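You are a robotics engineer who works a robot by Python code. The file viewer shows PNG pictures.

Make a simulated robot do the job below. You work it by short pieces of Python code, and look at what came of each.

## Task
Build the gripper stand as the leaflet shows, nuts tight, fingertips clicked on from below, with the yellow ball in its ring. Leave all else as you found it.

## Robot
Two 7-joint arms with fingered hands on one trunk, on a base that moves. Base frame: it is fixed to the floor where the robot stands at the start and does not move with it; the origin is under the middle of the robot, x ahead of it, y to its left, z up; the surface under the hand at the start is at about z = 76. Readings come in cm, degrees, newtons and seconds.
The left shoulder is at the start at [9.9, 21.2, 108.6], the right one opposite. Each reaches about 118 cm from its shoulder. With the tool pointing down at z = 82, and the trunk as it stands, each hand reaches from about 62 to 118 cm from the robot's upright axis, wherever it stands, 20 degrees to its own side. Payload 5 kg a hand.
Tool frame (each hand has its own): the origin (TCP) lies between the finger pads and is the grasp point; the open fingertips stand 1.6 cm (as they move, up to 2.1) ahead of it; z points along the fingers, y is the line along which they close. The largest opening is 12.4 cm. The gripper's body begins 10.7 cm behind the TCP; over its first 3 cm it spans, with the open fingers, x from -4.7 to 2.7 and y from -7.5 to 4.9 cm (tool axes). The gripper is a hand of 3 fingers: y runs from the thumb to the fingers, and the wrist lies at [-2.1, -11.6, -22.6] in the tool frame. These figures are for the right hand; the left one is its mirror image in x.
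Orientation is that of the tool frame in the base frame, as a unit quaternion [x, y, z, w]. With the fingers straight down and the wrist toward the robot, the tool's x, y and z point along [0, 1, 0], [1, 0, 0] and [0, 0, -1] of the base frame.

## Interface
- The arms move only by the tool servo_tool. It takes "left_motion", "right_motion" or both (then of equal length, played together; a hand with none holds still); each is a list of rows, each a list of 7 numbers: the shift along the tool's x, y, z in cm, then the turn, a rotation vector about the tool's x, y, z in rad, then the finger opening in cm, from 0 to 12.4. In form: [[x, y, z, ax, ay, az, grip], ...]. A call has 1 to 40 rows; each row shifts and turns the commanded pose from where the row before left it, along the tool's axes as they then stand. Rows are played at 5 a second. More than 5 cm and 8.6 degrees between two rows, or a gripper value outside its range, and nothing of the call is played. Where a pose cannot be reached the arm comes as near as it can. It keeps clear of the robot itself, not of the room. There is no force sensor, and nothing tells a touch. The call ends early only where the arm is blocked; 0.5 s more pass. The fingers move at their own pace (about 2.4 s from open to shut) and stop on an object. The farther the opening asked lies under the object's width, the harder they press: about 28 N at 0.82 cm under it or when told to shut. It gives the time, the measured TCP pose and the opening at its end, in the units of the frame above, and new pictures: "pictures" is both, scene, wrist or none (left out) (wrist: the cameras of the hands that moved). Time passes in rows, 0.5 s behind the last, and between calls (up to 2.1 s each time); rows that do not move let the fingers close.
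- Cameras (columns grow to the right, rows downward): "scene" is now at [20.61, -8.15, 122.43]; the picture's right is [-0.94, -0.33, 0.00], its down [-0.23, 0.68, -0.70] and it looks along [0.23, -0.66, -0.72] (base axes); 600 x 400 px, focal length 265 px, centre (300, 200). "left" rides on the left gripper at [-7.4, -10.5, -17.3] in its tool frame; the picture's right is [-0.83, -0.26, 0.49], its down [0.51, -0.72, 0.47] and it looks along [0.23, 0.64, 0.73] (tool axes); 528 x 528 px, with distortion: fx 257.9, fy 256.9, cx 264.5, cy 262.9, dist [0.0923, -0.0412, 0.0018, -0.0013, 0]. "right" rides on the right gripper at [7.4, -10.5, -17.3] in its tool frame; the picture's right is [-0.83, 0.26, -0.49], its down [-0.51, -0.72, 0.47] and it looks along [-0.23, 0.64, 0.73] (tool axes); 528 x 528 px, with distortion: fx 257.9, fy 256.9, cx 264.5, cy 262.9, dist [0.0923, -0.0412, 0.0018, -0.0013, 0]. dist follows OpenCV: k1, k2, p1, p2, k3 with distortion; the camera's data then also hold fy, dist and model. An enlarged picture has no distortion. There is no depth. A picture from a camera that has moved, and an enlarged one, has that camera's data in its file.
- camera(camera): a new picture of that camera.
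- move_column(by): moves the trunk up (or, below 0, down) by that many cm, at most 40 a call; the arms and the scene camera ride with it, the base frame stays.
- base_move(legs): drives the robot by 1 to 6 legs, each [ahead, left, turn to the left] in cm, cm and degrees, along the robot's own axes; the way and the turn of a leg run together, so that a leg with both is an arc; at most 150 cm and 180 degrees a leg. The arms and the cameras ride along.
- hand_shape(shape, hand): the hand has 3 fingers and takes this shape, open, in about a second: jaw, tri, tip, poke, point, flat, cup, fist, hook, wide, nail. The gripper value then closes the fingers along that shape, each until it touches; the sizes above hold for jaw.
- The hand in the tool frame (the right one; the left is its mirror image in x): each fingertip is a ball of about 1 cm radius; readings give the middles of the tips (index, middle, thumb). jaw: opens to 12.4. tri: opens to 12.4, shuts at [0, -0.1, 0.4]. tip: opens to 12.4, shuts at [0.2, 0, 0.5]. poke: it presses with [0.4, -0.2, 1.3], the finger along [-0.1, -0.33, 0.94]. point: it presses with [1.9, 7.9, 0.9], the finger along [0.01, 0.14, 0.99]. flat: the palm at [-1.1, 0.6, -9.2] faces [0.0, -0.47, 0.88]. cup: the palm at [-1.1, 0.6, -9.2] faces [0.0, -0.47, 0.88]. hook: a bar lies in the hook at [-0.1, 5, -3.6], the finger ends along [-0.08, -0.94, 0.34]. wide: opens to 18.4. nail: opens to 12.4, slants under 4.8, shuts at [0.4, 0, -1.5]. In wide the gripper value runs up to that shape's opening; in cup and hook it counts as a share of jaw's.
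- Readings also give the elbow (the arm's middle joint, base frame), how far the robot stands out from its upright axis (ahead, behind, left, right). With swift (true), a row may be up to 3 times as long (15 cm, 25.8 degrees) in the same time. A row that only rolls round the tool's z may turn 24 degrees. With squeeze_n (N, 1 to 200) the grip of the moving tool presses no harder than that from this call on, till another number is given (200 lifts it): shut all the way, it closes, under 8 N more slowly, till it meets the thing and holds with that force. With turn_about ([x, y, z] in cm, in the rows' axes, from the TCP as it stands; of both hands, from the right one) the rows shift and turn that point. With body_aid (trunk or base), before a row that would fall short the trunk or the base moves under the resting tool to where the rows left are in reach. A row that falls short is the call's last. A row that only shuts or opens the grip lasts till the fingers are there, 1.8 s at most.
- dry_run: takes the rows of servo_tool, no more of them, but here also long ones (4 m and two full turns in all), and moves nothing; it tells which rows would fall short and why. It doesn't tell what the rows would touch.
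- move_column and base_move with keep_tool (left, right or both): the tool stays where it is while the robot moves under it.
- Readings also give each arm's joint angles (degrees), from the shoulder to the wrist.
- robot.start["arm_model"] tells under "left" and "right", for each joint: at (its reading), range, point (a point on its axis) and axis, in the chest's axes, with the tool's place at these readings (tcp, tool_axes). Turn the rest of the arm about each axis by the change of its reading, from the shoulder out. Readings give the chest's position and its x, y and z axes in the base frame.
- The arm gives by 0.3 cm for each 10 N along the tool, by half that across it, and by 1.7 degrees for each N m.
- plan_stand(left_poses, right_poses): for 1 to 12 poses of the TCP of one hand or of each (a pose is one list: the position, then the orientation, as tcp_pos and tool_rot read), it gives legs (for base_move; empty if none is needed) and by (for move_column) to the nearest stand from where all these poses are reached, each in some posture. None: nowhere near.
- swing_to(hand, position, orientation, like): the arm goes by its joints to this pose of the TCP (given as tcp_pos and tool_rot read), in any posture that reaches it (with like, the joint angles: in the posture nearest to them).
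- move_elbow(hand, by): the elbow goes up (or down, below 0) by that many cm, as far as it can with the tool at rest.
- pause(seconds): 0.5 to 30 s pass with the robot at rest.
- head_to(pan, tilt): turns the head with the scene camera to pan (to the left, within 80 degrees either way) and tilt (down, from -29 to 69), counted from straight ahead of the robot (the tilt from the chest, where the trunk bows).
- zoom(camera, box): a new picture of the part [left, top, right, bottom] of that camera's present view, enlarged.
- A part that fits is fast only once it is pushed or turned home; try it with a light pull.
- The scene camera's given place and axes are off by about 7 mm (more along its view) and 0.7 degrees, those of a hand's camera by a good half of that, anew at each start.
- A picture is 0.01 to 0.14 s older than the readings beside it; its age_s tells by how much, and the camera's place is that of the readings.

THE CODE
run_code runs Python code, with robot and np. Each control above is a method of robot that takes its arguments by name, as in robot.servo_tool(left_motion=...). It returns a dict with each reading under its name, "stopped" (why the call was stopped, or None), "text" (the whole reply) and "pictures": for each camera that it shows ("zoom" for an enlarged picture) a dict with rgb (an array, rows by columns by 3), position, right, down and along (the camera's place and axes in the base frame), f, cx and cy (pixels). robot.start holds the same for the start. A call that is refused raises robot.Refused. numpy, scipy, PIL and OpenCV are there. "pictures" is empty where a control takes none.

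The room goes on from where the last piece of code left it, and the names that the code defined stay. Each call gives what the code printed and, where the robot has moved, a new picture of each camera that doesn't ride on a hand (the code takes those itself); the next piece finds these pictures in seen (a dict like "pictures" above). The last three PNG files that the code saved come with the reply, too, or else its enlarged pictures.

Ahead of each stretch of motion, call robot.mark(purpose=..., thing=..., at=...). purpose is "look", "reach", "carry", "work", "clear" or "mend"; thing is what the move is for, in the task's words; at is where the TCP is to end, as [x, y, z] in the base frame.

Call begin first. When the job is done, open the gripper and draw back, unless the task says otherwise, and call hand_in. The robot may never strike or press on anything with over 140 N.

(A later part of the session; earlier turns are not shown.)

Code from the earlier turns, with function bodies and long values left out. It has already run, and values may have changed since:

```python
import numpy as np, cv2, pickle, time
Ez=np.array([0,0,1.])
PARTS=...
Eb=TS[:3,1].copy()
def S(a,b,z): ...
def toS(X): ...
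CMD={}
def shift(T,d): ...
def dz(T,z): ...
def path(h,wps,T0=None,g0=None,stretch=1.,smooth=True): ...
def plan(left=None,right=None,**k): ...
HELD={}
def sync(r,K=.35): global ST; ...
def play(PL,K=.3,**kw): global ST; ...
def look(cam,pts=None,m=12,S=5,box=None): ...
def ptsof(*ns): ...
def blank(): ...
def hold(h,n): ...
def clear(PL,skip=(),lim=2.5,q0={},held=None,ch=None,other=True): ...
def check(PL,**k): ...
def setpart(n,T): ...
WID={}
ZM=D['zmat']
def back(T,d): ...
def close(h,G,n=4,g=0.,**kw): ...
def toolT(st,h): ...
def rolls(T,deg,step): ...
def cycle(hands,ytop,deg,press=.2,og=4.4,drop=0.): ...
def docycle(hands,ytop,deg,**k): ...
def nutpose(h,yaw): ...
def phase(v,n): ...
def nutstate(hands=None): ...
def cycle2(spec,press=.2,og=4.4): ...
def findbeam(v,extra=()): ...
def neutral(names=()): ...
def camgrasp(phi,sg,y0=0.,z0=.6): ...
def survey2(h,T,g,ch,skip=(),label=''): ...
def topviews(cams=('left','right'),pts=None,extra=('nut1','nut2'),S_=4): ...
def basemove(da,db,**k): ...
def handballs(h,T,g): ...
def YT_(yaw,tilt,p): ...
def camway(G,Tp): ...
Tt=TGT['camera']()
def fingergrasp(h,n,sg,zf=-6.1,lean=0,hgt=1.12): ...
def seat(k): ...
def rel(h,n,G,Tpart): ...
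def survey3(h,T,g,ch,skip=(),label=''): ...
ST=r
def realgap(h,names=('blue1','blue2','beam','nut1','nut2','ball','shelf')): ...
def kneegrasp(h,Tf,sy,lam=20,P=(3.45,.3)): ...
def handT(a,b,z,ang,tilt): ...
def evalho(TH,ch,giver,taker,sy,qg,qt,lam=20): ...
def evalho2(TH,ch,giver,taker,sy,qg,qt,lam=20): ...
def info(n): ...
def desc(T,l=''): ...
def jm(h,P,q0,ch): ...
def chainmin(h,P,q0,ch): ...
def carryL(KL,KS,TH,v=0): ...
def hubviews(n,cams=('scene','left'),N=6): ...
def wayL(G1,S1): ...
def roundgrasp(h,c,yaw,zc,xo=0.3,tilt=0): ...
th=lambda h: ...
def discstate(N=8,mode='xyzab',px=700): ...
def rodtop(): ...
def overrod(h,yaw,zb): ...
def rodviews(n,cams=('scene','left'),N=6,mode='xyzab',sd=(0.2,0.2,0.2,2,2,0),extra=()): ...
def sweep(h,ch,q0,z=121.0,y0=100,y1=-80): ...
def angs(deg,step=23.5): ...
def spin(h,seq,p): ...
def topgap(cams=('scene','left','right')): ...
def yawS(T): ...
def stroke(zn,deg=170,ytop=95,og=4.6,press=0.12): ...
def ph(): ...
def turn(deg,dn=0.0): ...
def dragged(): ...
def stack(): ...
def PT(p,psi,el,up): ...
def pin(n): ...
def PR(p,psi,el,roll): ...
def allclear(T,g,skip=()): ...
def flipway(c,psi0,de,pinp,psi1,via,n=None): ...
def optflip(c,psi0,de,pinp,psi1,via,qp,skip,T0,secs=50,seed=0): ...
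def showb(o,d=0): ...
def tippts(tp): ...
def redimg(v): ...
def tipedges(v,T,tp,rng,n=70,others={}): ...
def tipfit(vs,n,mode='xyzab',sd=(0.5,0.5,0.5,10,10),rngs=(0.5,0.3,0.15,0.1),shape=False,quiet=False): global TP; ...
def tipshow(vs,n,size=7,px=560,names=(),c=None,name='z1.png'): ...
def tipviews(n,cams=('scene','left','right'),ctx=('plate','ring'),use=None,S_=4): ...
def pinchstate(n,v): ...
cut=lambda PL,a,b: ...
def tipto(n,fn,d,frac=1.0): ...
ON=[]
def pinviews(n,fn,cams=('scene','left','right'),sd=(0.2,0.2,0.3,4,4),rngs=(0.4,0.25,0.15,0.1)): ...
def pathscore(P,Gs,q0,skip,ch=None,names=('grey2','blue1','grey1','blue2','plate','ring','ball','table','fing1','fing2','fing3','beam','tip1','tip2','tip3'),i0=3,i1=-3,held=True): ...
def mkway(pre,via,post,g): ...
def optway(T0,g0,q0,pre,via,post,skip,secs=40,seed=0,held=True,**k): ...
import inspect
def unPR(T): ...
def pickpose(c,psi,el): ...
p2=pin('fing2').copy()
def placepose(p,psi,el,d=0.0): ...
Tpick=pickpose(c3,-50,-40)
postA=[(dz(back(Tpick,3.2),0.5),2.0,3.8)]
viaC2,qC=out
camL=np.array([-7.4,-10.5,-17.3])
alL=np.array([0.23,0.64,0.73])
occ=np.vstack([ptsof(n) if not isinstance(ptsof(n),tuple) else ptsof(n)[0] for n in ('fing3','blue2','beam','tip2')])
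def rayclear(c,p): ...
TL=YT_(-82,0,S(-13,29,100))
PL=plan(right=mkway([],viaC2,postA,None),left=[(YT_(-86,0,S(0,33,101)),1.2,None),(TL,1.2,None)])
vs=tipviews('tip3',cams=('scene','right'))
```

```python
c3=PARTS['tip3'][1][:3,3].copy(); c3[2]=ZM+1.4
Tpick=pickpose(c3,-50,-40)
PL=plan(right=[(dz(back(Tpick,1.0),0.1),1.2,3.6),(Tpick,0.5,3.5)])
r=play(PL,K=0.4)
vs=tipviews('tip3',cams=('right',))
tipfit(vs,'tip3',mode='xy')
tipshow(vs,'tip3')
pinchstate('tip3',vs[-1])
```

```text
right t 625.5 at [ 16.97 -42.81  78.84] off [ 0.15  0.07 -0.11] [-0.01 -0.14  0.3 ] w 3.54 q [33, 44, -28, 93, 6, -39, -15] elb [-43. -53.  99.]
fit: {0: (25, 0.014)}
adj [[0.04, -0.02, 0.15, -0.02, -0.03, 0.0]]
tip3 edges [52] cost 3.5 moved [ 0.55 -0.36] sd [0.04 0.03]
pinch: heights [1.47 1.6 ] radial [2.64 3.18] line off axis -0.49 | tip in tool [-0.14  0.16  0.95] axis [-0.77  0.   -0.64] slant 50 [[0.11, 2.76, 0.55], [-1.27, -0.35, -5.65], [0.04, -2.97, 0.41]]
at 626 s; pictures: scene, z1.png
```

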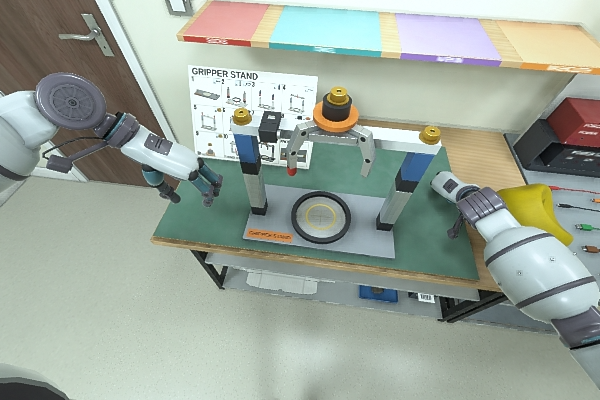

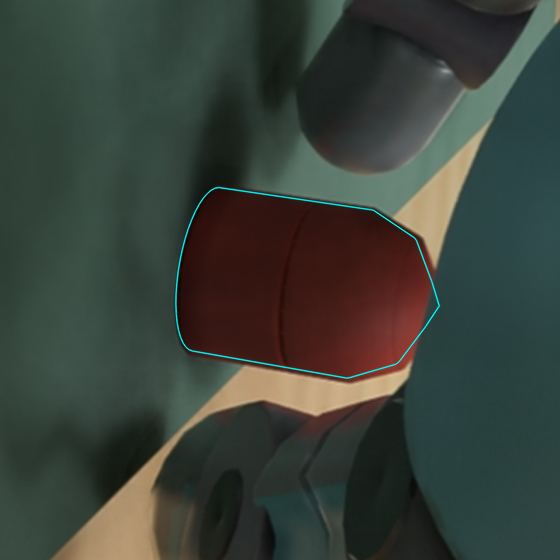

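```python
Tm=PARTS['tip3'][1].copy(); Tm[:3,3]=S(17.05,-43.12,77.2); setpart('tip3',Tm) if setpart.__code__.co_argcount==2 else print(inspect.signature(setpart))
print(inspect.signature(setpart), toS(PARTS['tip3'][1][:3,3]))
pts=np.array([S(17.05+x,-43.12+y,77.2+z) for x in (-1.5,1.5) for y in (-1.5,1.5) for z in (0,3.2)])
v=look('right',pts,m=12,S=5)
vs=[v]
tipfit(vs,'tip3',mode='xyz')
tipshow(vs,'tip3'); pinchstate('tip3',v)
print(toS(PARTS['tip3'][1][:3,3]))
```

```text
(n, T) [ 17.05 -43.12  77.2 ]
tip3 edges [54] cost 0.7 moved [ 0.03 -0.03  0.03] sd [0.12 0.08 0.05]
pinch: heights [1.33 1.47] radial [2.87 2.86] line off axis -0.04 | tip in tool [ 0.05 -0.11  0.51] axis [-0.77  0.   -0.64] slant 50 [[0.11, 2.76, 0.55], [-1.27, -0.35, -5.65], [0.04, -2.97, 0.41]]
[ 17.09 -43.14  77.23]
at 626 s; pictures: z1.png
```

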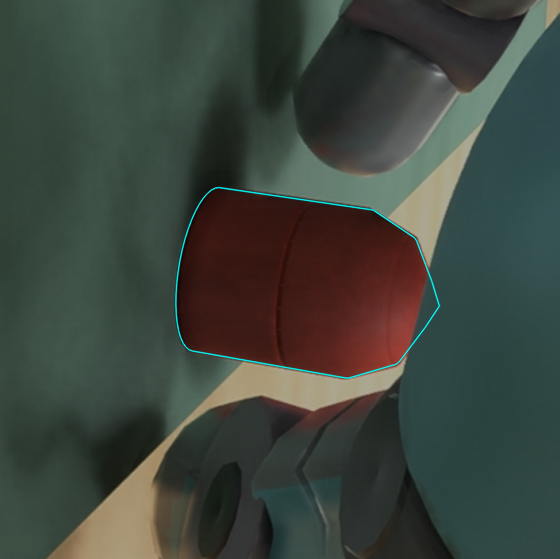

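```python
r=close('right',[2.6,2.0,1.4],n=4,g=0.0,squeeze_n=12)
hold('right','tip3'); WID['right']=1.5
robot.mark(purpose='carry',thing='third red fingertip, turned over to the front-right pin',at=[round(float(x),1) for x in placepose(p2,40,40,-1.8)[:3,3]])
PL=plan(right=[(dz(CMD['right'],0.8),0.5,None),(dz(CMD['right'],3.0),1.2,None)])
r=play(PL,K=0.2)
Tt=PARTS['tip3'][1].copy(); print(toS(Tt[:3,3]))
if Tt[2,3]<78.5: setpart('tip3',dz(Tt,3.0))
c_=PARTS['tip3'][1][:3,3]
v=look('right',np.array([c_+np.array([x,y,z]) for x in (-1.5,1.5) for y in (-1.5,1.5) for z in (0,3.2)]),m=12,S=5)
tipfit([v],'tip3',mode='xyzab',sd=(0.3,0.3,0.3,6,6)); tipshow([v],'tip3'); pinchstate('tip3',v)
```

```text
Traceback (most recent call last):
  File "code261", line 1, in <module>
    r=close('right',[2.6,2.0,1.4],n=4,g=0.0,squeeze_n=12)
  File "code56", line 3, in close
    r=play({h:([G]*(n+2),[GRIP[h]]+[g]*(n+1))},K=0,**kw); print(r[h+'_fingertips']); return r
ValueError: matmul: Input operand 1 has a mismatch in its core dimension 0, with gufunc signature (n?,k),(k,m?)->(n?,m?) (size 3 is different from 4)
at 626 s; pictures: none, as the robot has not moved
```

```python
r=close('right',CMD['right'].copy(),n=4,g=0.0,squeeze_n=12)
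hold('right','tip3'); WID['right']=1.5
robot.mark(purpose='carry',thing='third red fingertip, turned over to the front-right pin',at=[round(float(x),1) for x in placepose(p2,40,40,-1.8)[:3,3]])
PL=plan(right=[(dz(CMD['right'],0.8),0.5,None),(dz(CMD['right'],3.0),1.2,None)])
r=play(PL,K=0.2)
Tt=PARTS['tip3'][1].copy(); print(toS(Tt[:3,3]))
if Tt[2,3]<78.5: setpart('tip3',dz(Tt,3.0))
c_=PARTS['tip3'][1][:3,3]
v=look('right',np.array([c_+np.array([x,y,z]) for x in (-1.5,1.5) for y in (-1.5,1.5) for z in (0,3.2)]),m=12,S=5)
tipfit([v],'tip3',mode='xyzab',sd=(0.3,0.3,0.3,6,6)); tipshow([v],'tip3'); pinchstate('tip3',v)
```

```text
right t 628.0 at [ 16.95 -42.81  78.87] off [ 0.07  0.04 -0.03] [-0.01 -0.09  0.18] w 1.48 q [33, 44, -28, 94, 6, -39, -15] elb [-43. -53.  99.]
[[0.31, 1.52, 0.46], [-1.31, -0.45, -7.01], [-0.05, -1.98, 0.41]]
right t 629.5 at [ 16.8  -42.75  82.05] off [-0.08  0.1   0.15] [-0.01 -0.09  0.18] w 1.33 q [33, 45, -28, 97, 8, -42, -16] elb [-44. -54. 101.]
[ 17.07 -43.12  80.26]
tip3 edges [30] cost 0.7 moved [-0.05 -0.19 -0.07 -2.78  3.54] sd [0.18 0.11 0.08 2.02 3.1 ]
pinch: heights [1.48 1.58] radial [1.79 1.67] line off axis -0.35 | tip in tool [-0.01 -0.22  0.74] axis [-0.75  0.08 -0.65] slant 49 [[0.31, 1.52, 0.46], [-1.31, -0.3, -7.02], [-0.06, -1.85, 0.32]]
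at 630 s; pictures: scene, z1.png
```

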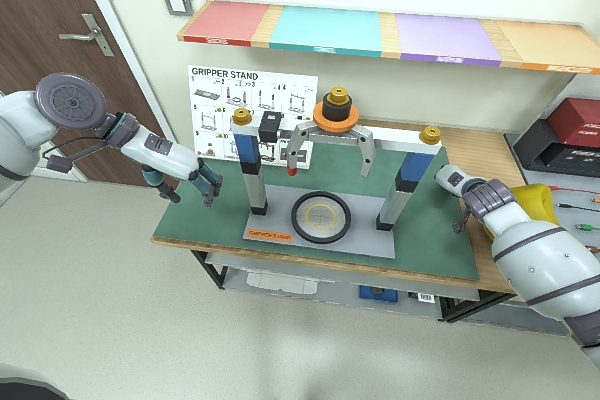

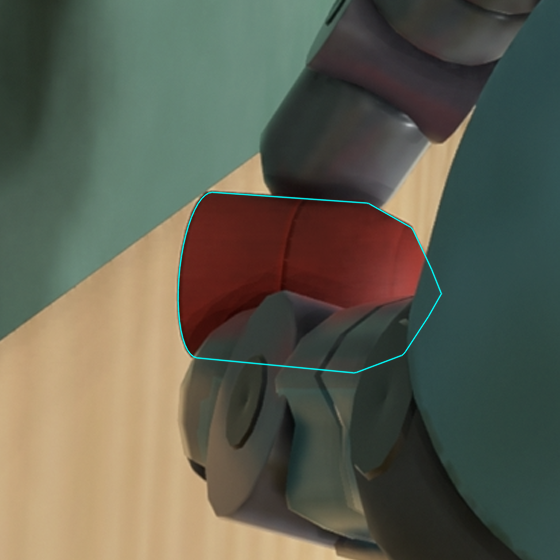

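```python
r=robot.pause(seconds=1.0); print(r['right_width'], r['right_fingertips']); sync(r,0)
c_=PARTS['tip3'][1][:3,3]
box=np.array([c_+np.array([x,y,z]) for x in (-1.5,1.5) for y in (-1.5,1.5) for z in (0,3.2)])
v=look('right',box,m=12,S=5); vl=look('left',box,m=12,S=5)
tipfit([v],'tip3',mode='xyzab',sd=(0.3,0.3,0.3,6,6)); tipshow([v,vl],'tip3',size=9); pinchstate('tip3',v)
```

```text
1.33 [[0.31, 1.52, 0.46], [-1.31, -0.3, -7.02], [-0.06, -1.85, 0.32]]
tip3 edges [30] cost 0.2 moved [ 0.03 -0.03 -0.02  0.1   0.82] sd [0.18 0.11 0.08 1.97 3.04]
pinch: heights [1.51 1.58] radial [1.78 1.69] line off axis -0.37 | tip in tool [-0.01 -0.21  0.77] axis [-0.76  0.09 -0.65] slant 49 [[0.31, 1.52, 0.46], [-1.31, -0.3, -7.02], [-0.06, -1.85, 0.32]]
at 631 s; pictures: scene, z1.png
```

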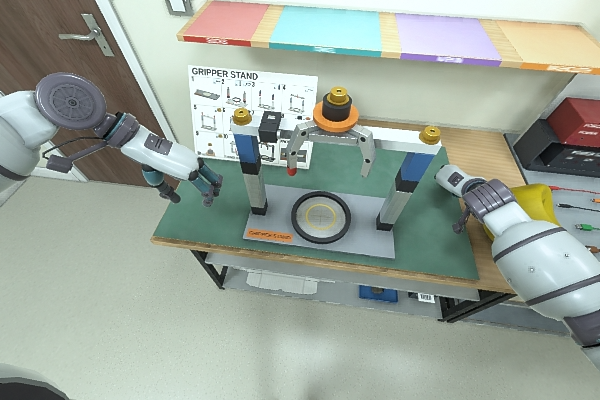

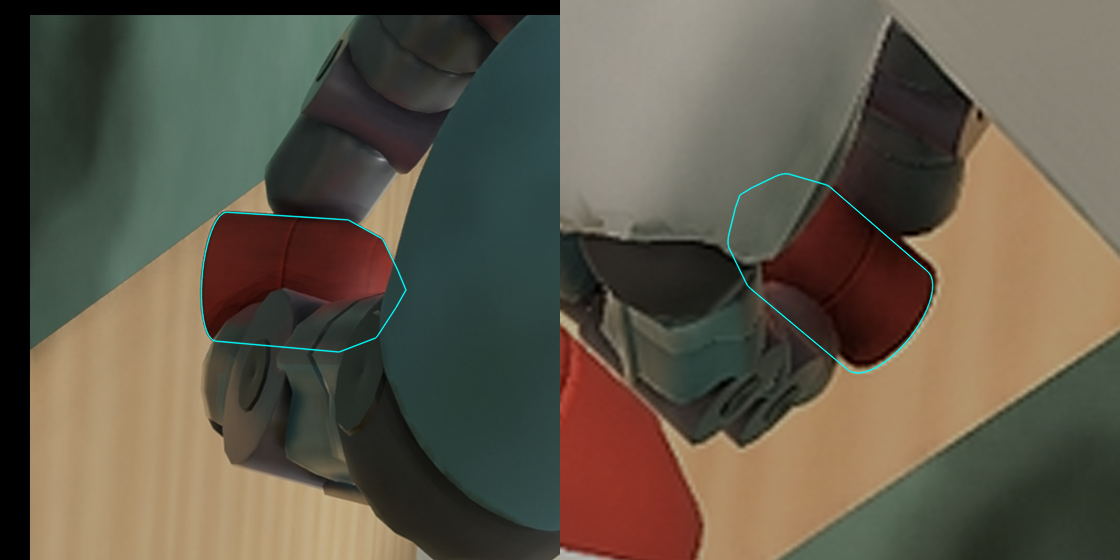

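```python
vsl=tipviews('tip3',cams=('left',))
tipfit([vsl[0],v],'tip3',mode='xyzab',sd=(0.3,0.3,0.3,6,6)); tipshow([v,vsl[0]],'tip3',size=7); pinchstate('tip3',v)
```

```text
fit: {0: (209, 0.015)}
adj [[0.07, -0.02, -0.02, 0.0, -0.02, 0.02]]
tip3 edges [20, 24] cost 5.1 moved [-0.03 -0.05  0.14  0.27 -5.86] sd [0.05 0.04 0.03 2.25 2.54]
pinch: heights [1.23 1.61] radial [1.84 1.62] line off axis -0.40 | tip in tool [-0.13 -0.26  0.7 ] axis [-0.73 -0.   -0.68] slant 47 [[0.31, 1.52, 0.46], [-1.31, -0.3, -7.02], [-0.06, -1.85, 0.32]]
at 631 s; pictures: z1.png
```

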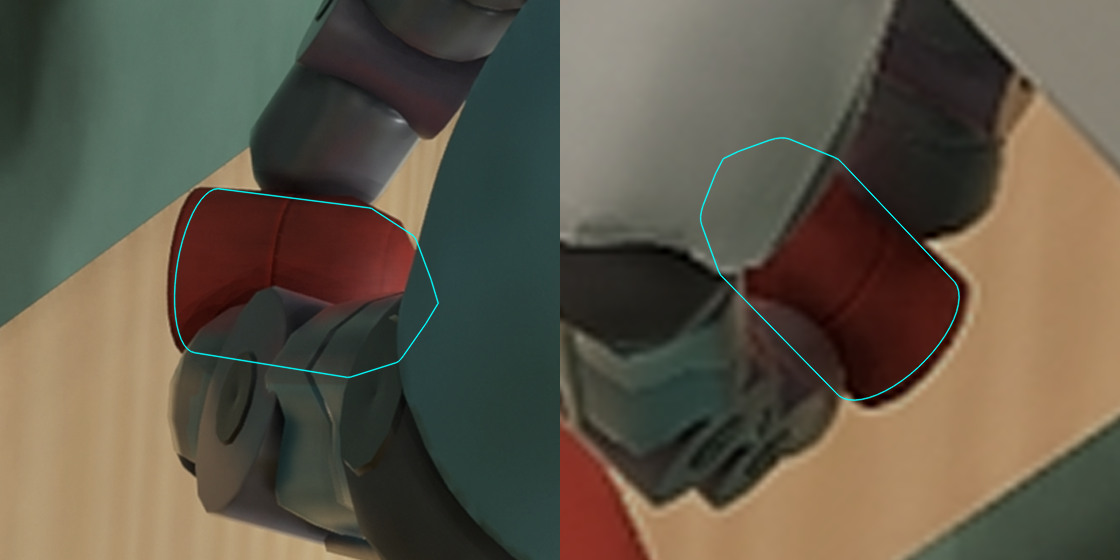

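```python
tipfit([v],'tip3',mode='xyzab',sd=(0.3,0.3,0.3,6,6),quiet=True); tipfit([v],'tip3',mode='xyzab',sd=(0.15,0.15,0.15,6,6)); pinchstate('tip3',v)
hold('right','tip3')
q0=np.array(ST['right_joint angles'])
postD=[(placepose(p2,40,40,-3.8),2.0,None),(placepose(p2,40,40,-1.9),1.2,None)]
viaD=np.array([[1,-32,86,-17,-39,-45],[-7,-21,87,0,-7,-42],[-6,-12,86,10,-5,-65],[-8,-10,95,38,30,-139]],float)
_H=dict(HELD); HELD.clear()
oD=optway(CMD['right'].copy(),0.0,q0,[],viaD,postD,('tip3',),secs=50,seed=3,held=True)
HELD.update(_H)
PLD=plan(right=mkway([],oD[0],postD,None))
check(PLD,lim=3.5)
print([unPR(T).tolist() for T in PLD['right'][0][::4]])
blank()
```

```text
tip3 edges [30] cost 0.2 moved [ 0.01 -0.   -0.01  0.38  1.13] sd [0.11 0.07 0.05 1.95 3.07]
pinch: heights [1.51 1.59] radial [1.78 1.7 ] line off axis -0.39 | tip in tool [-0.02 -0.2   0.78] axis [-0.75  0.09 -0.65] slant 49 [[0.31, 1.52, 0.46], [-1.31, -0.3, -7.02], [-0.06, -1.85, 0.32]]
start 16.4 joints 24 clear 2.3
167 score 19.2 joints 24 clear 2.8 rows 40 [  47.   41.  -84.  111.  -88.  -89. -136.]
[[0.0, -33.0, 86.0, -26.0, -31.0, -51.0], [-8.0, -22.0, 86.0, -6.0, -2.0, -42.0], [-6.0, -11.0, 86.0, -7.0, -8.0, -61.0], [-9.0, -11.0, 92.0, 38.0, 12.0, -136.0]]
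40 rows; every row is in reach
right 40 rows; q [47, 41, -84, 111, -88, -89, -136] elb [-37. -50. 100.] min margin 12@16 err 0.0 
    near: {'table': (3.3, 0, 0), 'table/held': (3.2, 0, 9), 'grey2': (2.6, 37, 1), 'plate': (3.0, 16, 1), 'grey2/held': (3.3, 16, 9), 'ring': (3.5, 19, 1), 'fing2': (1.1, 39, 0), 'fing2/held': (1.0, 39, 9), 'blue1': (2.7, 38, 1)}
[[16.4, -42.5, 82.0, -49.3, -39.5, -1.5], [9.5, -38.2, 83.8, -40.6, -33.7, -22.0], [2.1, -33.6, 85.7, -29.7, -30.8, -44.5], [-5.2, -25.9, 85.8, -13.3, -13.4, -44.0], [-7.3, -15.6, 85.9, -6.1, -4.9, -52.5], [-6.9, -10.6, 87.2, -0.6, 0.3, -74.0], [-8.1, -11.0, 89.3, 14.0, 10.3, -99.0], [-9.2, -11.4, 91.3, 31.8, 12.8, -126.0], [-7.8, -10.3, 95.0, 35.9, 22.3, -151.0], [-5.2, -8.4, 99.5, 38.8, 37.9, -176.0]]
at 631 s; pictures: scene
```

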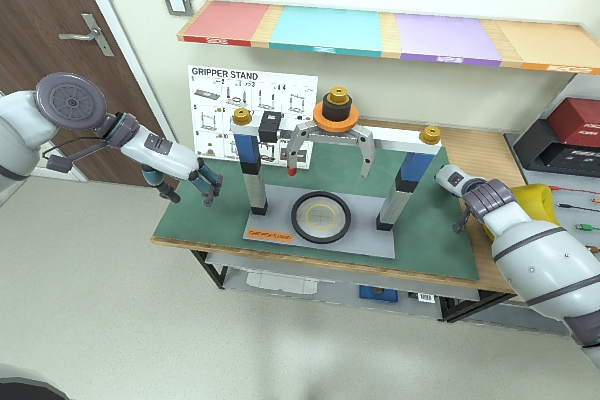

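```python
r=play(PLD,K=0.3)
print(r['right_fingertips'])
vs,e=pinviews('tip3','fing2',sd=(0.4,0.4,0.4,8,8),rngs=(0.6,0.4,0.25,0.15,0.1))
```

```text
right t 639.0 at [ -4.79  -8.36 101.94] off [ 0.02 -0.18  0.11] [ 0.04  0.11 -0.24] w 1.32 q [46, 41, -84, 111, -88, -89, -136] elb [-37. -50.  99.]
[[0.31, 1.52, 0.46], [-1.33, -0.29, -7.29], [-0.06, -1.85, 0.32]]
fit: {0: (336, 0.015), 1: (187, 0.013)}
adj [[-0.02, 0.02, 0.03, 0.02, -0.01, -0.03], [0.08, -0.01, -0.0, -0.0, -0.02, 0.0]]
beam moved [-0.02  0.    0.03 -0.    0.2  -0.08] now [  0.05  -0.04 110.25]
fit: {0: (942, 0.017), 1: (695, 0.022), 2: (563, 0.024)}
adj [[0.01, -0.0, 0.06, 0.02, 0.03, 0.01], [0.07, -0.04, -0.04, -0.01, -0.05, -0.02], [0.04, -0.02, 0.01, 0.02, -0.08, 0.04]]
tip3 edges [38, 51, 31] cost 4.7 moved [0.14 0.01 0.19 0.36 1.55] sd [0.01 0.01 0.01 0.72 0.96]
>>> off pin [ 0.2   0.37 -1.69] along -1.69 tilt [ 3.8 -4.8] pin at [ -4.62  -7.99 105.5 ]
pinch: heights [1.54 1.55] radial [1.81 1.73] line off axis -0.49 | tip in tool [-0.08 -0.2   0.86] axis [-0.76  0.11 -0.64] slant 50 [[0.31, 1.52, 0.46], [-1.33, -0.29, -7.29], [-0.06, -1.85, 0.32]]
at 639 s; pictures: scene, z1.png
```

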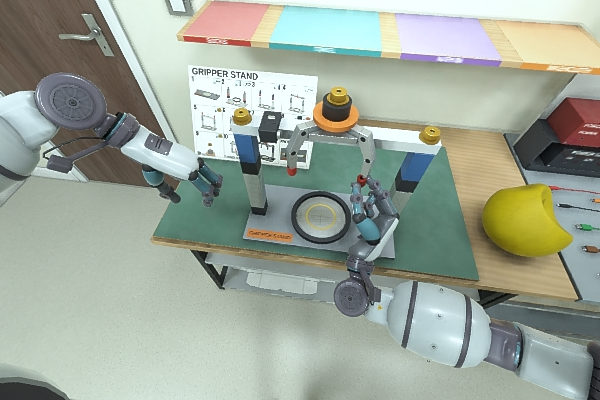

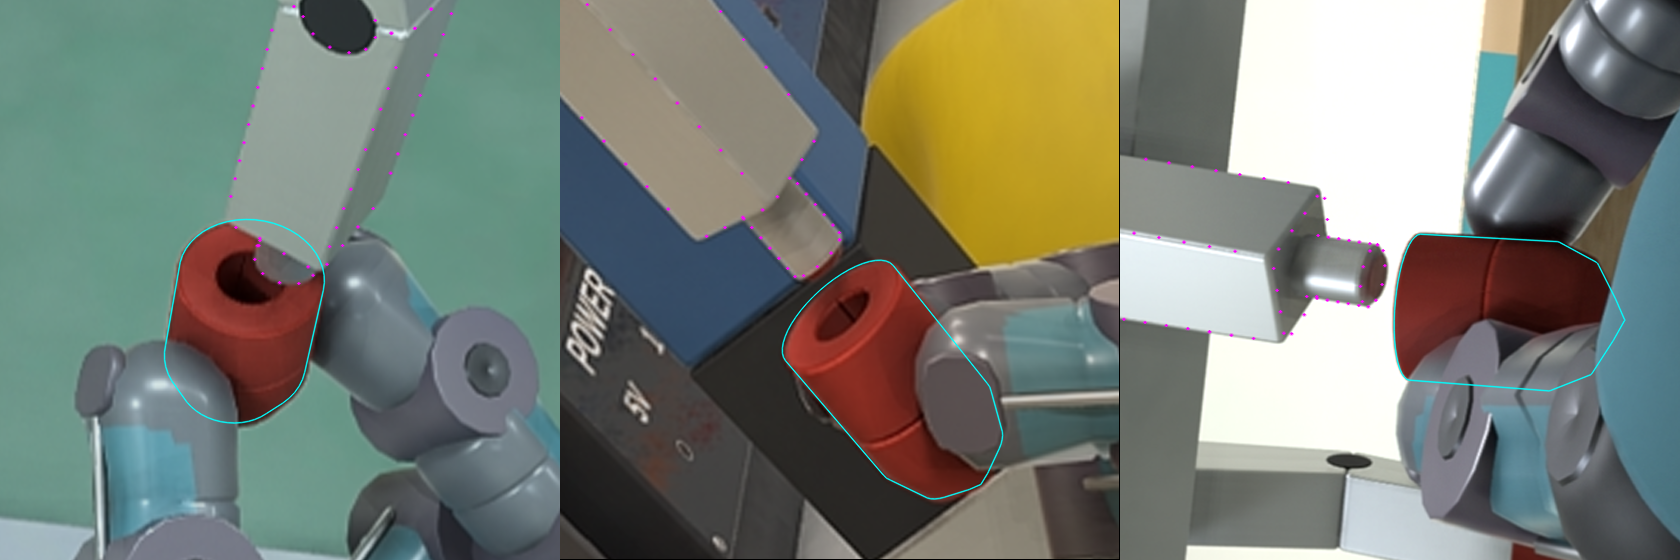

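```python
hold('right','tip3')
Tg=tipto('tip3','fing2',0.0)
robot.mark(purpose='work',thing='click the third red fingertip onto the front-right pin from below',at=[round(float(x),1) for x in Tg[:3,3]])
PL=plan(right=[(tipto('tip3','fing2',-1.35),0.25,None,2.0)])
r=play(PL,K=0.3)
vs,e=pinviews('tip3','fing2')
```

```text
right t 640.5 at [ -4.98  -8.31 102.13] off [ 0.15  0.12 -0.06] [-0.34  0.06 -0.26] w 1.32 q [45, 41, -82, 114, -84, -89, -135] elb [-38. -50.  99.]
fit: {0: (332, 0.015), 1: (187, 0.013)}
adj [[-0.02, 0.02, 0.03, 0.02, -0.01, -0.02], [0.07, -0.01, -0.01, 0.0, -0.01, 0.01]]
beam moved [ 0.01 -0.   -0.01  0.02 -0.04  0.01] now [  0.05  -0.04 110.24]
fit: {0: (939, 0.016), 1: (718, 0.023), 2: (563, 0.021)}
adj [[0.03, -0.01, 0.07, 0.02, 0.04, 0.01], [0.05, -0.02, -0.04, -0.01, -0.05, 0.01], [0.14, -0.02, 0.09, -0.05, -0.07, 0.08]]
tip3 edges [39, 50, 28] cost 5.1 moved [-0.01  0.12 -0.04 -0.33  0.67] sd [0.01 0.01 0.01 0.68 0.96]
>>> off pin [-0.    0.17 -1.41] along -1.42 tilt [ 0.5 -0.7] pin at [ -4.62  -7.99 105.51]
pinch: heights [1.59 1.56] radial [1.78 1.72] line off axis -0.43 | tip in tool [-0.02 -0.2   0.83] axis [-0.76  0.12 -0.64] slant 50 [[0.31, 1.52, 0.46], [-1.33, -0.29, -7.29], [-0.06, -1.85, 0.32]]
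at 641 s; pictures: scene, z1.png
```

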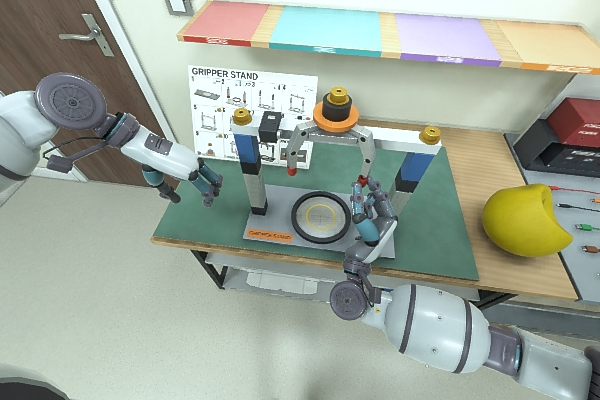

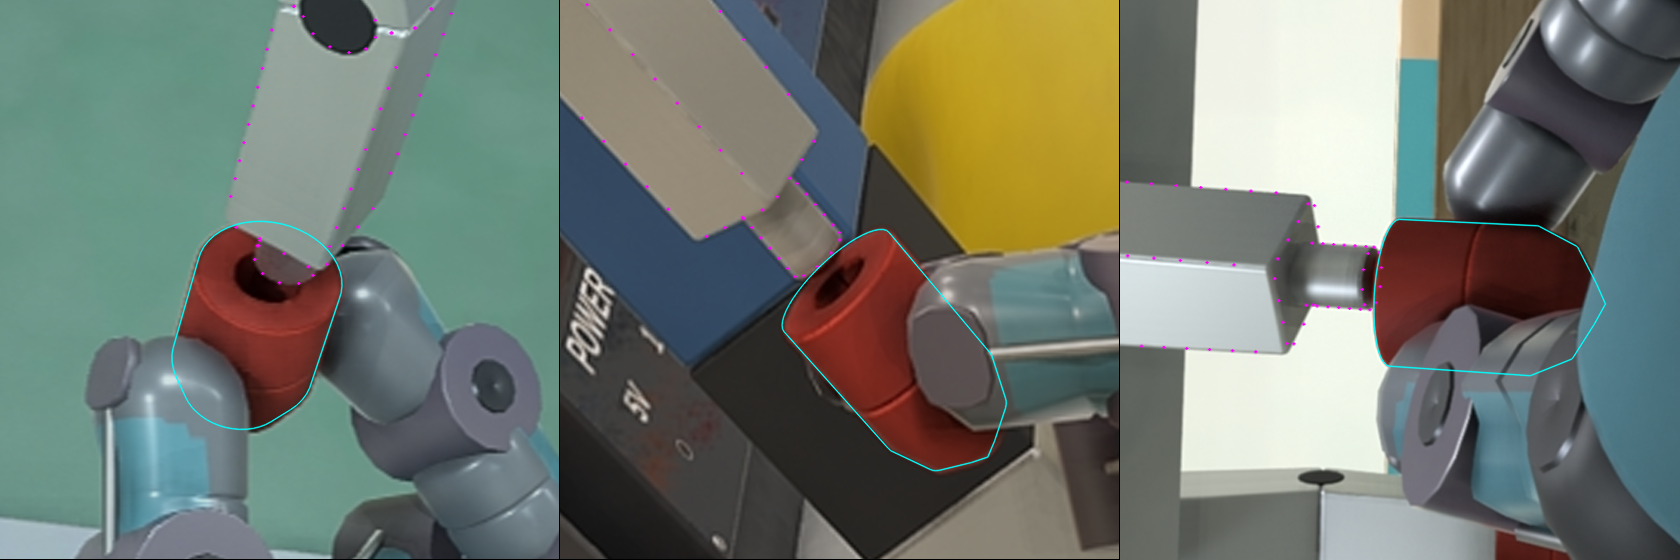

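```python
hold('right','tip3')
Ta=shift(CMD['right'],-0.15*Eb+0.1*Ez)
print(toS(CMD['right'][:3,3]),toS(tipto('tip3','fing2',-1.3)[:3,3]),toS(Ta[:3,3]))
PL=plan(right=[(tipto('tip3','fing2',-1.3),0.1,None,2.0),(tipto('tip3','fing2',-0.7),0.2,None)])
r=play(PL,K=0.2)
vs,e=pinviews('tip3','fing2')
```

```text
[ -5.08  -8.4  102.17] [ -5.09  -8.54 102.28] [ -5.08  -8.55 102.27]
right t 642.0 at [ -5.13  -8.41 102.86] off [-0.03  0.13 -0.02] [-0.19  0.08 -0.1 ] w 1.32 q [45, 41, -82, 115, -83, -89, -136] elb [-38. -50.  99.]
fit: {0: (333, 0.014), 1: (187, 0.013)}
adj [[-0.01, 0.02, 0.02, 0.02, -0.0, -0.03], [0.07, -0.01, -0.01, 0.0, -0.02, 0.01]]
beam moved [ 0.02 -0.   -0.01  0.01  0.02  0.01] now [  0.07  -0.05 110.23]
fit: {0: (938, 0.017), 1: (699, 0.022), 2: (527, 0.02)}
adj [[0.05, -0.0, 0.06, 0.02, 0.05, 0.0], [0.05, -0.04, -0.04, -0.01, -0.04, 0.0], [0.19, 0.04, 0.03, -0.01, -0.05, 0.05]]
tip3 edges [30, 45, 28] cost 3.9 moved [ 0.06 -0.08 -0.09 -0.23  1.68] sd [0.01 0.01 0.01 0.72 0.94]
>>> off pin [ 0.02 -0.   -0.79] along -0.79 tilt [ 1.4 -0.9] pin at [ -4.6   -7.99 105.5 ]
pinch: heights [1.55 1.46] radial [1.75 1.89] line off axis -0.50 | tip in tool [-0.1  -0.15  0.82] axis [-0.77  0.15 -0.63] slant 51 [[0.31, 1.52, 0.46], [-1.33, -0.29, -7.29], [-0.07, -1.95, 0.26]]
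at 642 s; pictures: scene, z1.png
```

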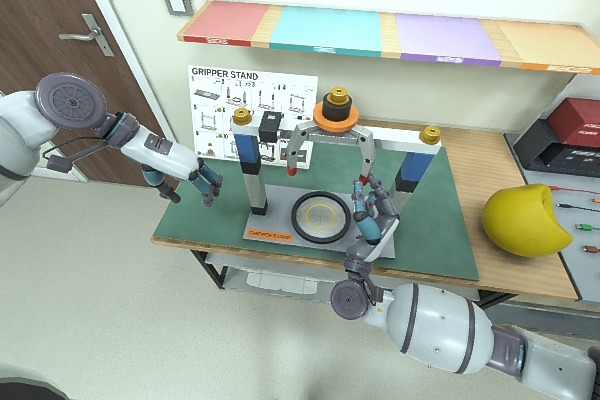

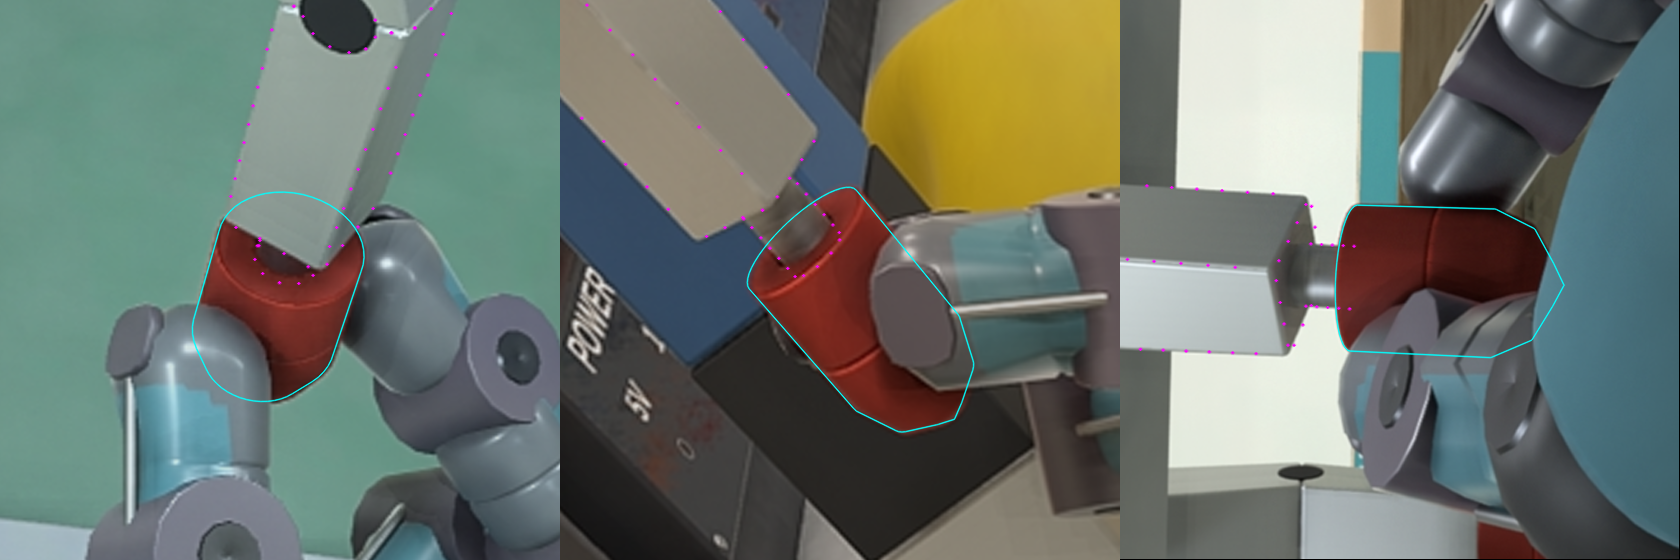

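```python
hold('right','tip3')
PL=plan(right=[(tipto('tip3','fing2',-0.7),0.05,None),(tipto('tip3','fing2',0.15),0.2,None)])
r=play(PL,K=0.0,squeeze_n=20)
vs,e=pinviews('tip3','fing2')
```

```text
right t 644.0 at [ -5.14  -8.6  103.73] off [ 0.03 -0.12 -0.1 ] [ 0.18  0.04 -0.11] w 1.17 q [45, 41, -82, 117, -81, -89, -137] elb [-38. -50.  99.]
fit: {0: (334, 0.015), 1: (187, 0.014)}
adj [[-0.02, 0.02, 0.03, 0.02, -0.01, -0.02], [0.07, -0.0, -0.0, 0.0, -0.02, 0.0]]
beam moved [ 0.04 -0.01  0.01  0.    0.26  0.03] now [  0.11  -0.05 110.25]
fit: {0: (937, 0.017), 1: (681, 0.021), 2: (502, 0.018)}
adj [[0.04, 0.0, 0.07, 0.02, 0.04, 0.01], [0.06, -0.04, -0.03, 0.01, -0.04, -0.0], [0.12, 0.01, 0.04, -0.02, -0.07, 0.04]]
tip3 edges [24, 35, 28] cost 3.9 moved [ 0.01 -0.02 -0.08 -0.63 -0.52] sd [0.01 0.02 0.01 0.8  1.15]
>>> off pin [0.02 0.   0.03] along 0.03 tilt [-0.4 -0.3] pin at [ -4.58  -8.01 105.54]
pinch: heights [1.49 1.44] radial [1.7  1.84] line off axis -0.55 | tip in tool [-0.17 -0.2   0.84] axis [-0.76  0.15 -0.64] slant 50 [[0.32, 1.39, 0.49], [-1.32, -0.32, -7.13], [-0.07, -1.95, 0.26]]
at 644 s; pictures: scene, z1.png
```

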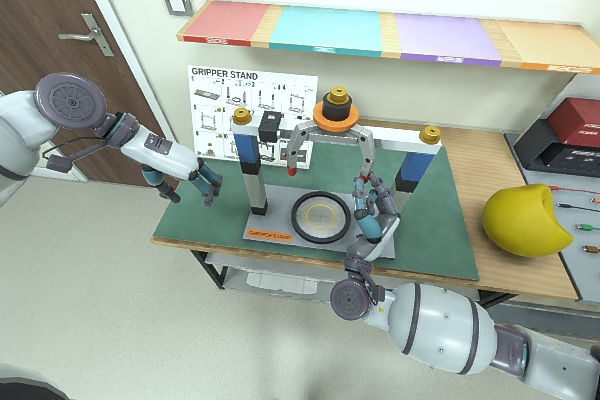

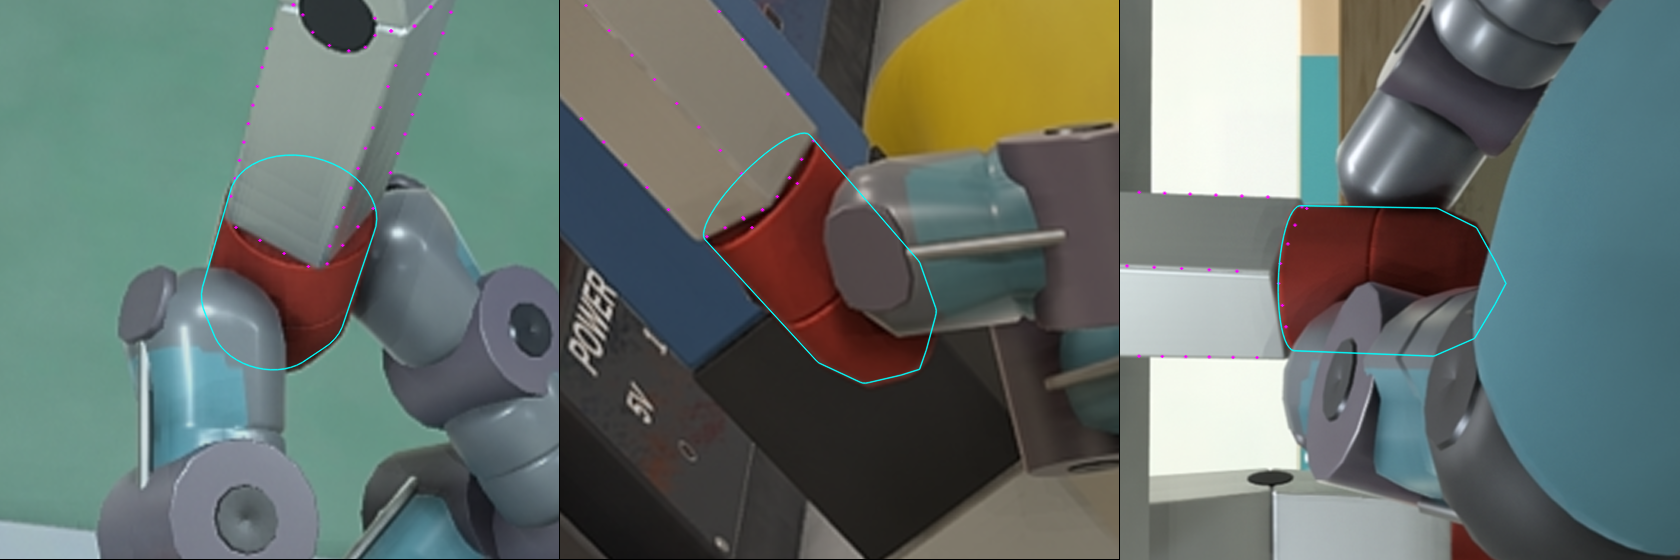

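```python
Th=CMD['right'].copy()
r=play(plan(right=[(dz(Th,0.45),0.15,None)]),K=0.0)
vs,e=pinviews('tip3','fing2')
import shutil; shutil.copy('z1.png','z0.png')
robot.mark(purpose='work',thing='light pull on the third red fingertip',at=[round(float(x),1) for x in dz(Th,-0.45)[:3,3]])
r=play(plan(right=[(dz(Th,-0.45),0.25,None)]),K=0.0)
vs,e=pinviews('tip3','fing2')
```

```text
right t 645.1 at [ -5.16  -8.49 103.9 ] off [ 0.01 -0.01 -0.38] [ 0.11  0.17 -0.09] w 1.17 q [45, 41, -82, 118, -81, -89, -137] elb [-38. -50. 100.]
fit: {0: (335, 0.016), 1: (187, 0.011)}
adj [[-0.01, 0.02, 0.03, 0.03, -0.01, -0.03], [-0.0, 0.04, -0.0, 0.01, 0.01, -0.03]]
beam moved [ 0.14  0.   -0.05 -0.13  0.92 -0.1 ] now [  0.25  -0.05 110.2 ]
fit: {0: (930, 0.022), 1: (679, 0.023), 2: (493, 0.019)}
adj [[0.07, 0.03, 0.01, 0.02, 0.04, -0.05], [0.05, 0.0, 0.02, 0.06, 0.03, -0.08], [0.04, 0.0, -0.09, -0.14, 0.06, -0.01]]
tip3 edges [20, 34, 24] cost 4.6 moved [-0.   -0.04 -0.44 -0.8  -1.64] sd [0.01 0.02 0.02 0.84 1.22]
>>> off pin [0.02 0.   0.06] along 0.06 tilt [-0.4  0.4] pin at [ -4.57  -8.03 105.61]
pinch: heights [1.42 1.42] radial [1.65 1.89] line off axis -0.54 | tip in tool [-0.2  -0.14  0.81] axis [-0.75  0.13 -0.65] slant 49 [[0.32, 1.39, 0.49], [-1.32, -0.32, -7.13], [-0.07, -1.95, 0.26]]
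right t 646.5 at [ -5.14  -8.44 103.43] off [0.03 0.05 0.05] [-0.02 -0.36 -0.08] w 1.16 q [45, 41, -82, 116, -82, -89, -136] elb [-38. -50.  99.]
fit: {0: (334, 0.016), 1: (188, 0.011)}
adj [[-0.01, 0.01, 0.04, 0.02, -0.0, -0.02], [0.02, 0.01, -0.0, 0.03, 0.02, -0.0]]
beam moved [-0.26  0.02  0.01  0.13 -1.23  0.  ] now [ -0.01  -0.03 110.2 ]
fit: {0: (935, 0.017), 1: (687, 0.025), 2: (506, 0.023)}
adj [[0.04, 0.0, 0.04, 0.02, 0.03, -0.01], [0.01, 0.01, -0.01, 0.03, 0.0, -0.0], [0.03, -0.07, -0.03, -0.06, 0.0, 0.03]]
tip3 edges [27, 35, 28] cost 4.4 moved [-0.08  0.07  0.29  1.05 -1.63] sd [0.01 0.02 0.01 0.82 1.16]
>>> off pin [ 0.02 -0.    0.01] along 0.01 tilt [-1.1  1.6] pin at [ -4.7   -7.97 105.48]
pinch: heights [1.6  1.42] radial [1.71 1.7 ] line off axis -0.51 | tip in tool [ 0.01 -0.25  0.89] axis [-0.77  0.11 -0.63] slant 51 [[0.32, 1.39, 0.49], [-1.32, -0.32, -7.13], [0.18, -1.86, 0.37]]
at 646 s; pictures: scene, z0.png, z1.png
```

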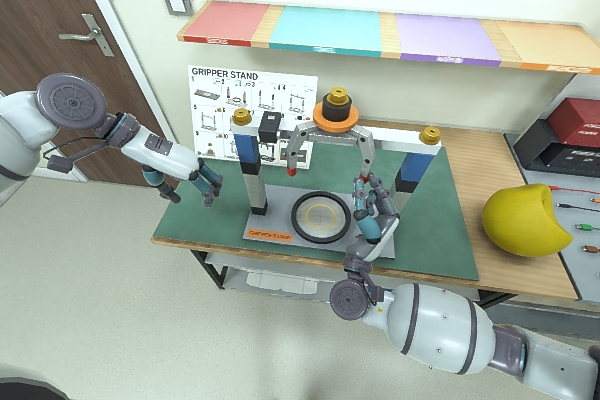

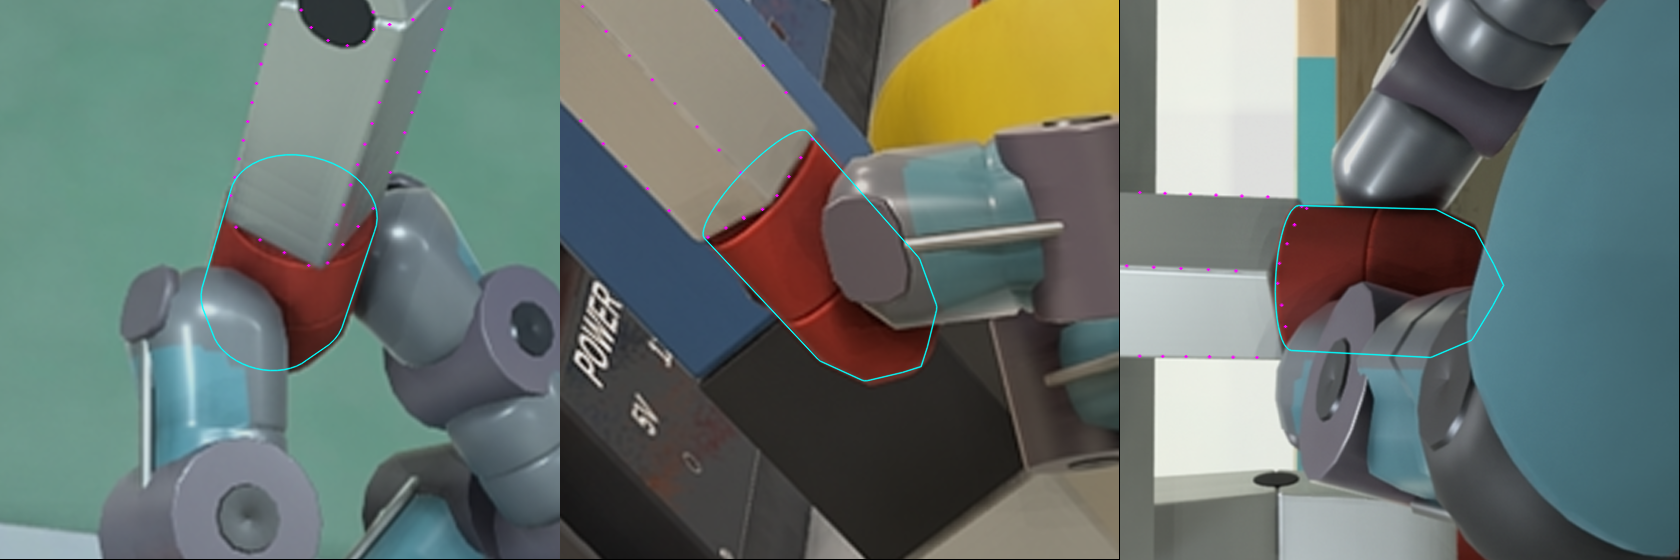

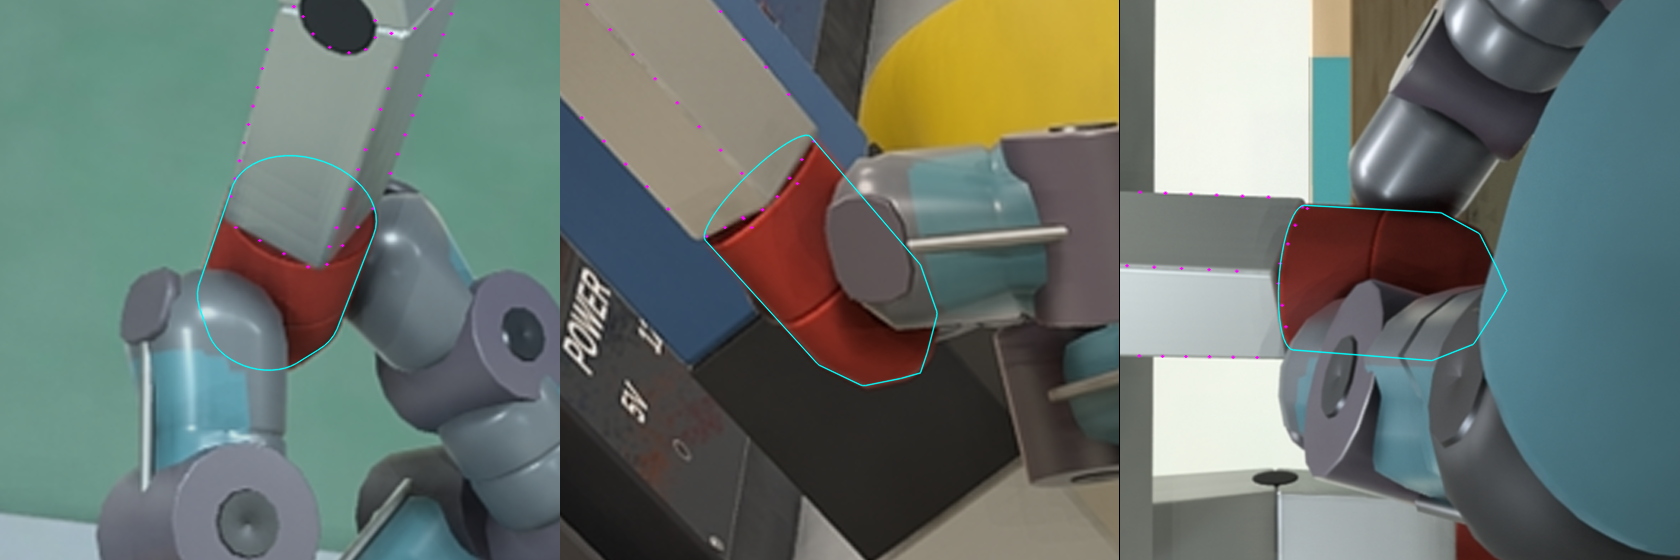

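```python
Tn=dz(Th,0.1)
Tb=back(dz(Tn,-3.0),3.5)
robot.mark(purpose='clear',thing='third red fingertip, now on its pin',at=[round(float(x),1) for x in Tb[:3,3]])
P=[dz(Th,-0.15),dz(Th,0.15),dz(Th,0.15),dz(Tn,0.0),dz(Tn,-0.05),dz(Tn,-0.15),dz(Tn,-0.25)]
G=[0,0,0,1.6,2.6,3.6,4.2]
P2,G2=path('right',[(dz(Tn,-2.0),1.0,4.2),(Tb,2.0,4.2)],T0=P[-1],g0=4.2)
PL={'right':(P+list(P2),G+list(G2))}
HELD.pop('right'); ON.append('tip3'); WID['right']=4.2
clear(PL,skip=('tip3',),lim=3)
r=play(PL,K=0.2,squeeze_n=200)
vs,e=pinviews('tip3','fing2')
```

```text
right 13 rows; q [42, 41, -84, 113, -85, -91, -132] elb [-40. -50.  98.] min margin 24@12 err 0.0 
    near: {'fing2': (0.2, 3, 0), 'grey2': (2.4, 8, 1), 'blue1': (2.7, 2, 1)}
right t 650.1 at [ -7.46 -10.    98.68] off [-0.01 -0.05 -0.04] [ 0.09 -0.01 -0.06] w 3.8 q [42, 42, -84, 113, -85, -91, -131] elb [-40. -50.  98.]
fit: {0: (346, 0.016), 1: (188, 0.012)}
adj [[-0.04, 0.01, 0.02, 0.01, -0.02, -0.01], [0.02, 0.01, -0.01, 0.03, 0.02, 0.0]]
beam moved [-0.01 -0.    0.   -0.01  0.03  0.02] now [ -0.02  -0.04 110.21]
fit: {0: (952, 0.017), 1: (703, 0.023), 2: (571, 0.024)}
adj [[0.02, 0.01, 0.02, 0.02, 0.02, 0.0], [-0.04, -0.01, -0.03, 0.02, -0.02, 0.04], [0.05, -0.08, 0.0, -0.11, 0.05, -0.01]]
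tip3 edges [45, 55, 70] cost 10.2 moved [-0.01 -0.02  0.   -0.97  0.07] sd [0.01 0.01 0.01 0.66 0.82]
>>> off pin [0.02 0.01 0.02] along 0.02 tilt [-1.5  0.7] pin at [ -4.69  -7.99 105.48]
pinch: heights [6.83 6.15] radial [4.35 4.4 ] line off axis -3.05 | tip in tool [ 1.93 -0.67  6.06] axis [-0.76  0.12 -0.64] slant 50 [[0.05, 3.1, 0.52], [-1.21, -0.49, -5.7], [0.0, -3.2, 0.43]]
at 650 s; pictures: scene, z1.png
```

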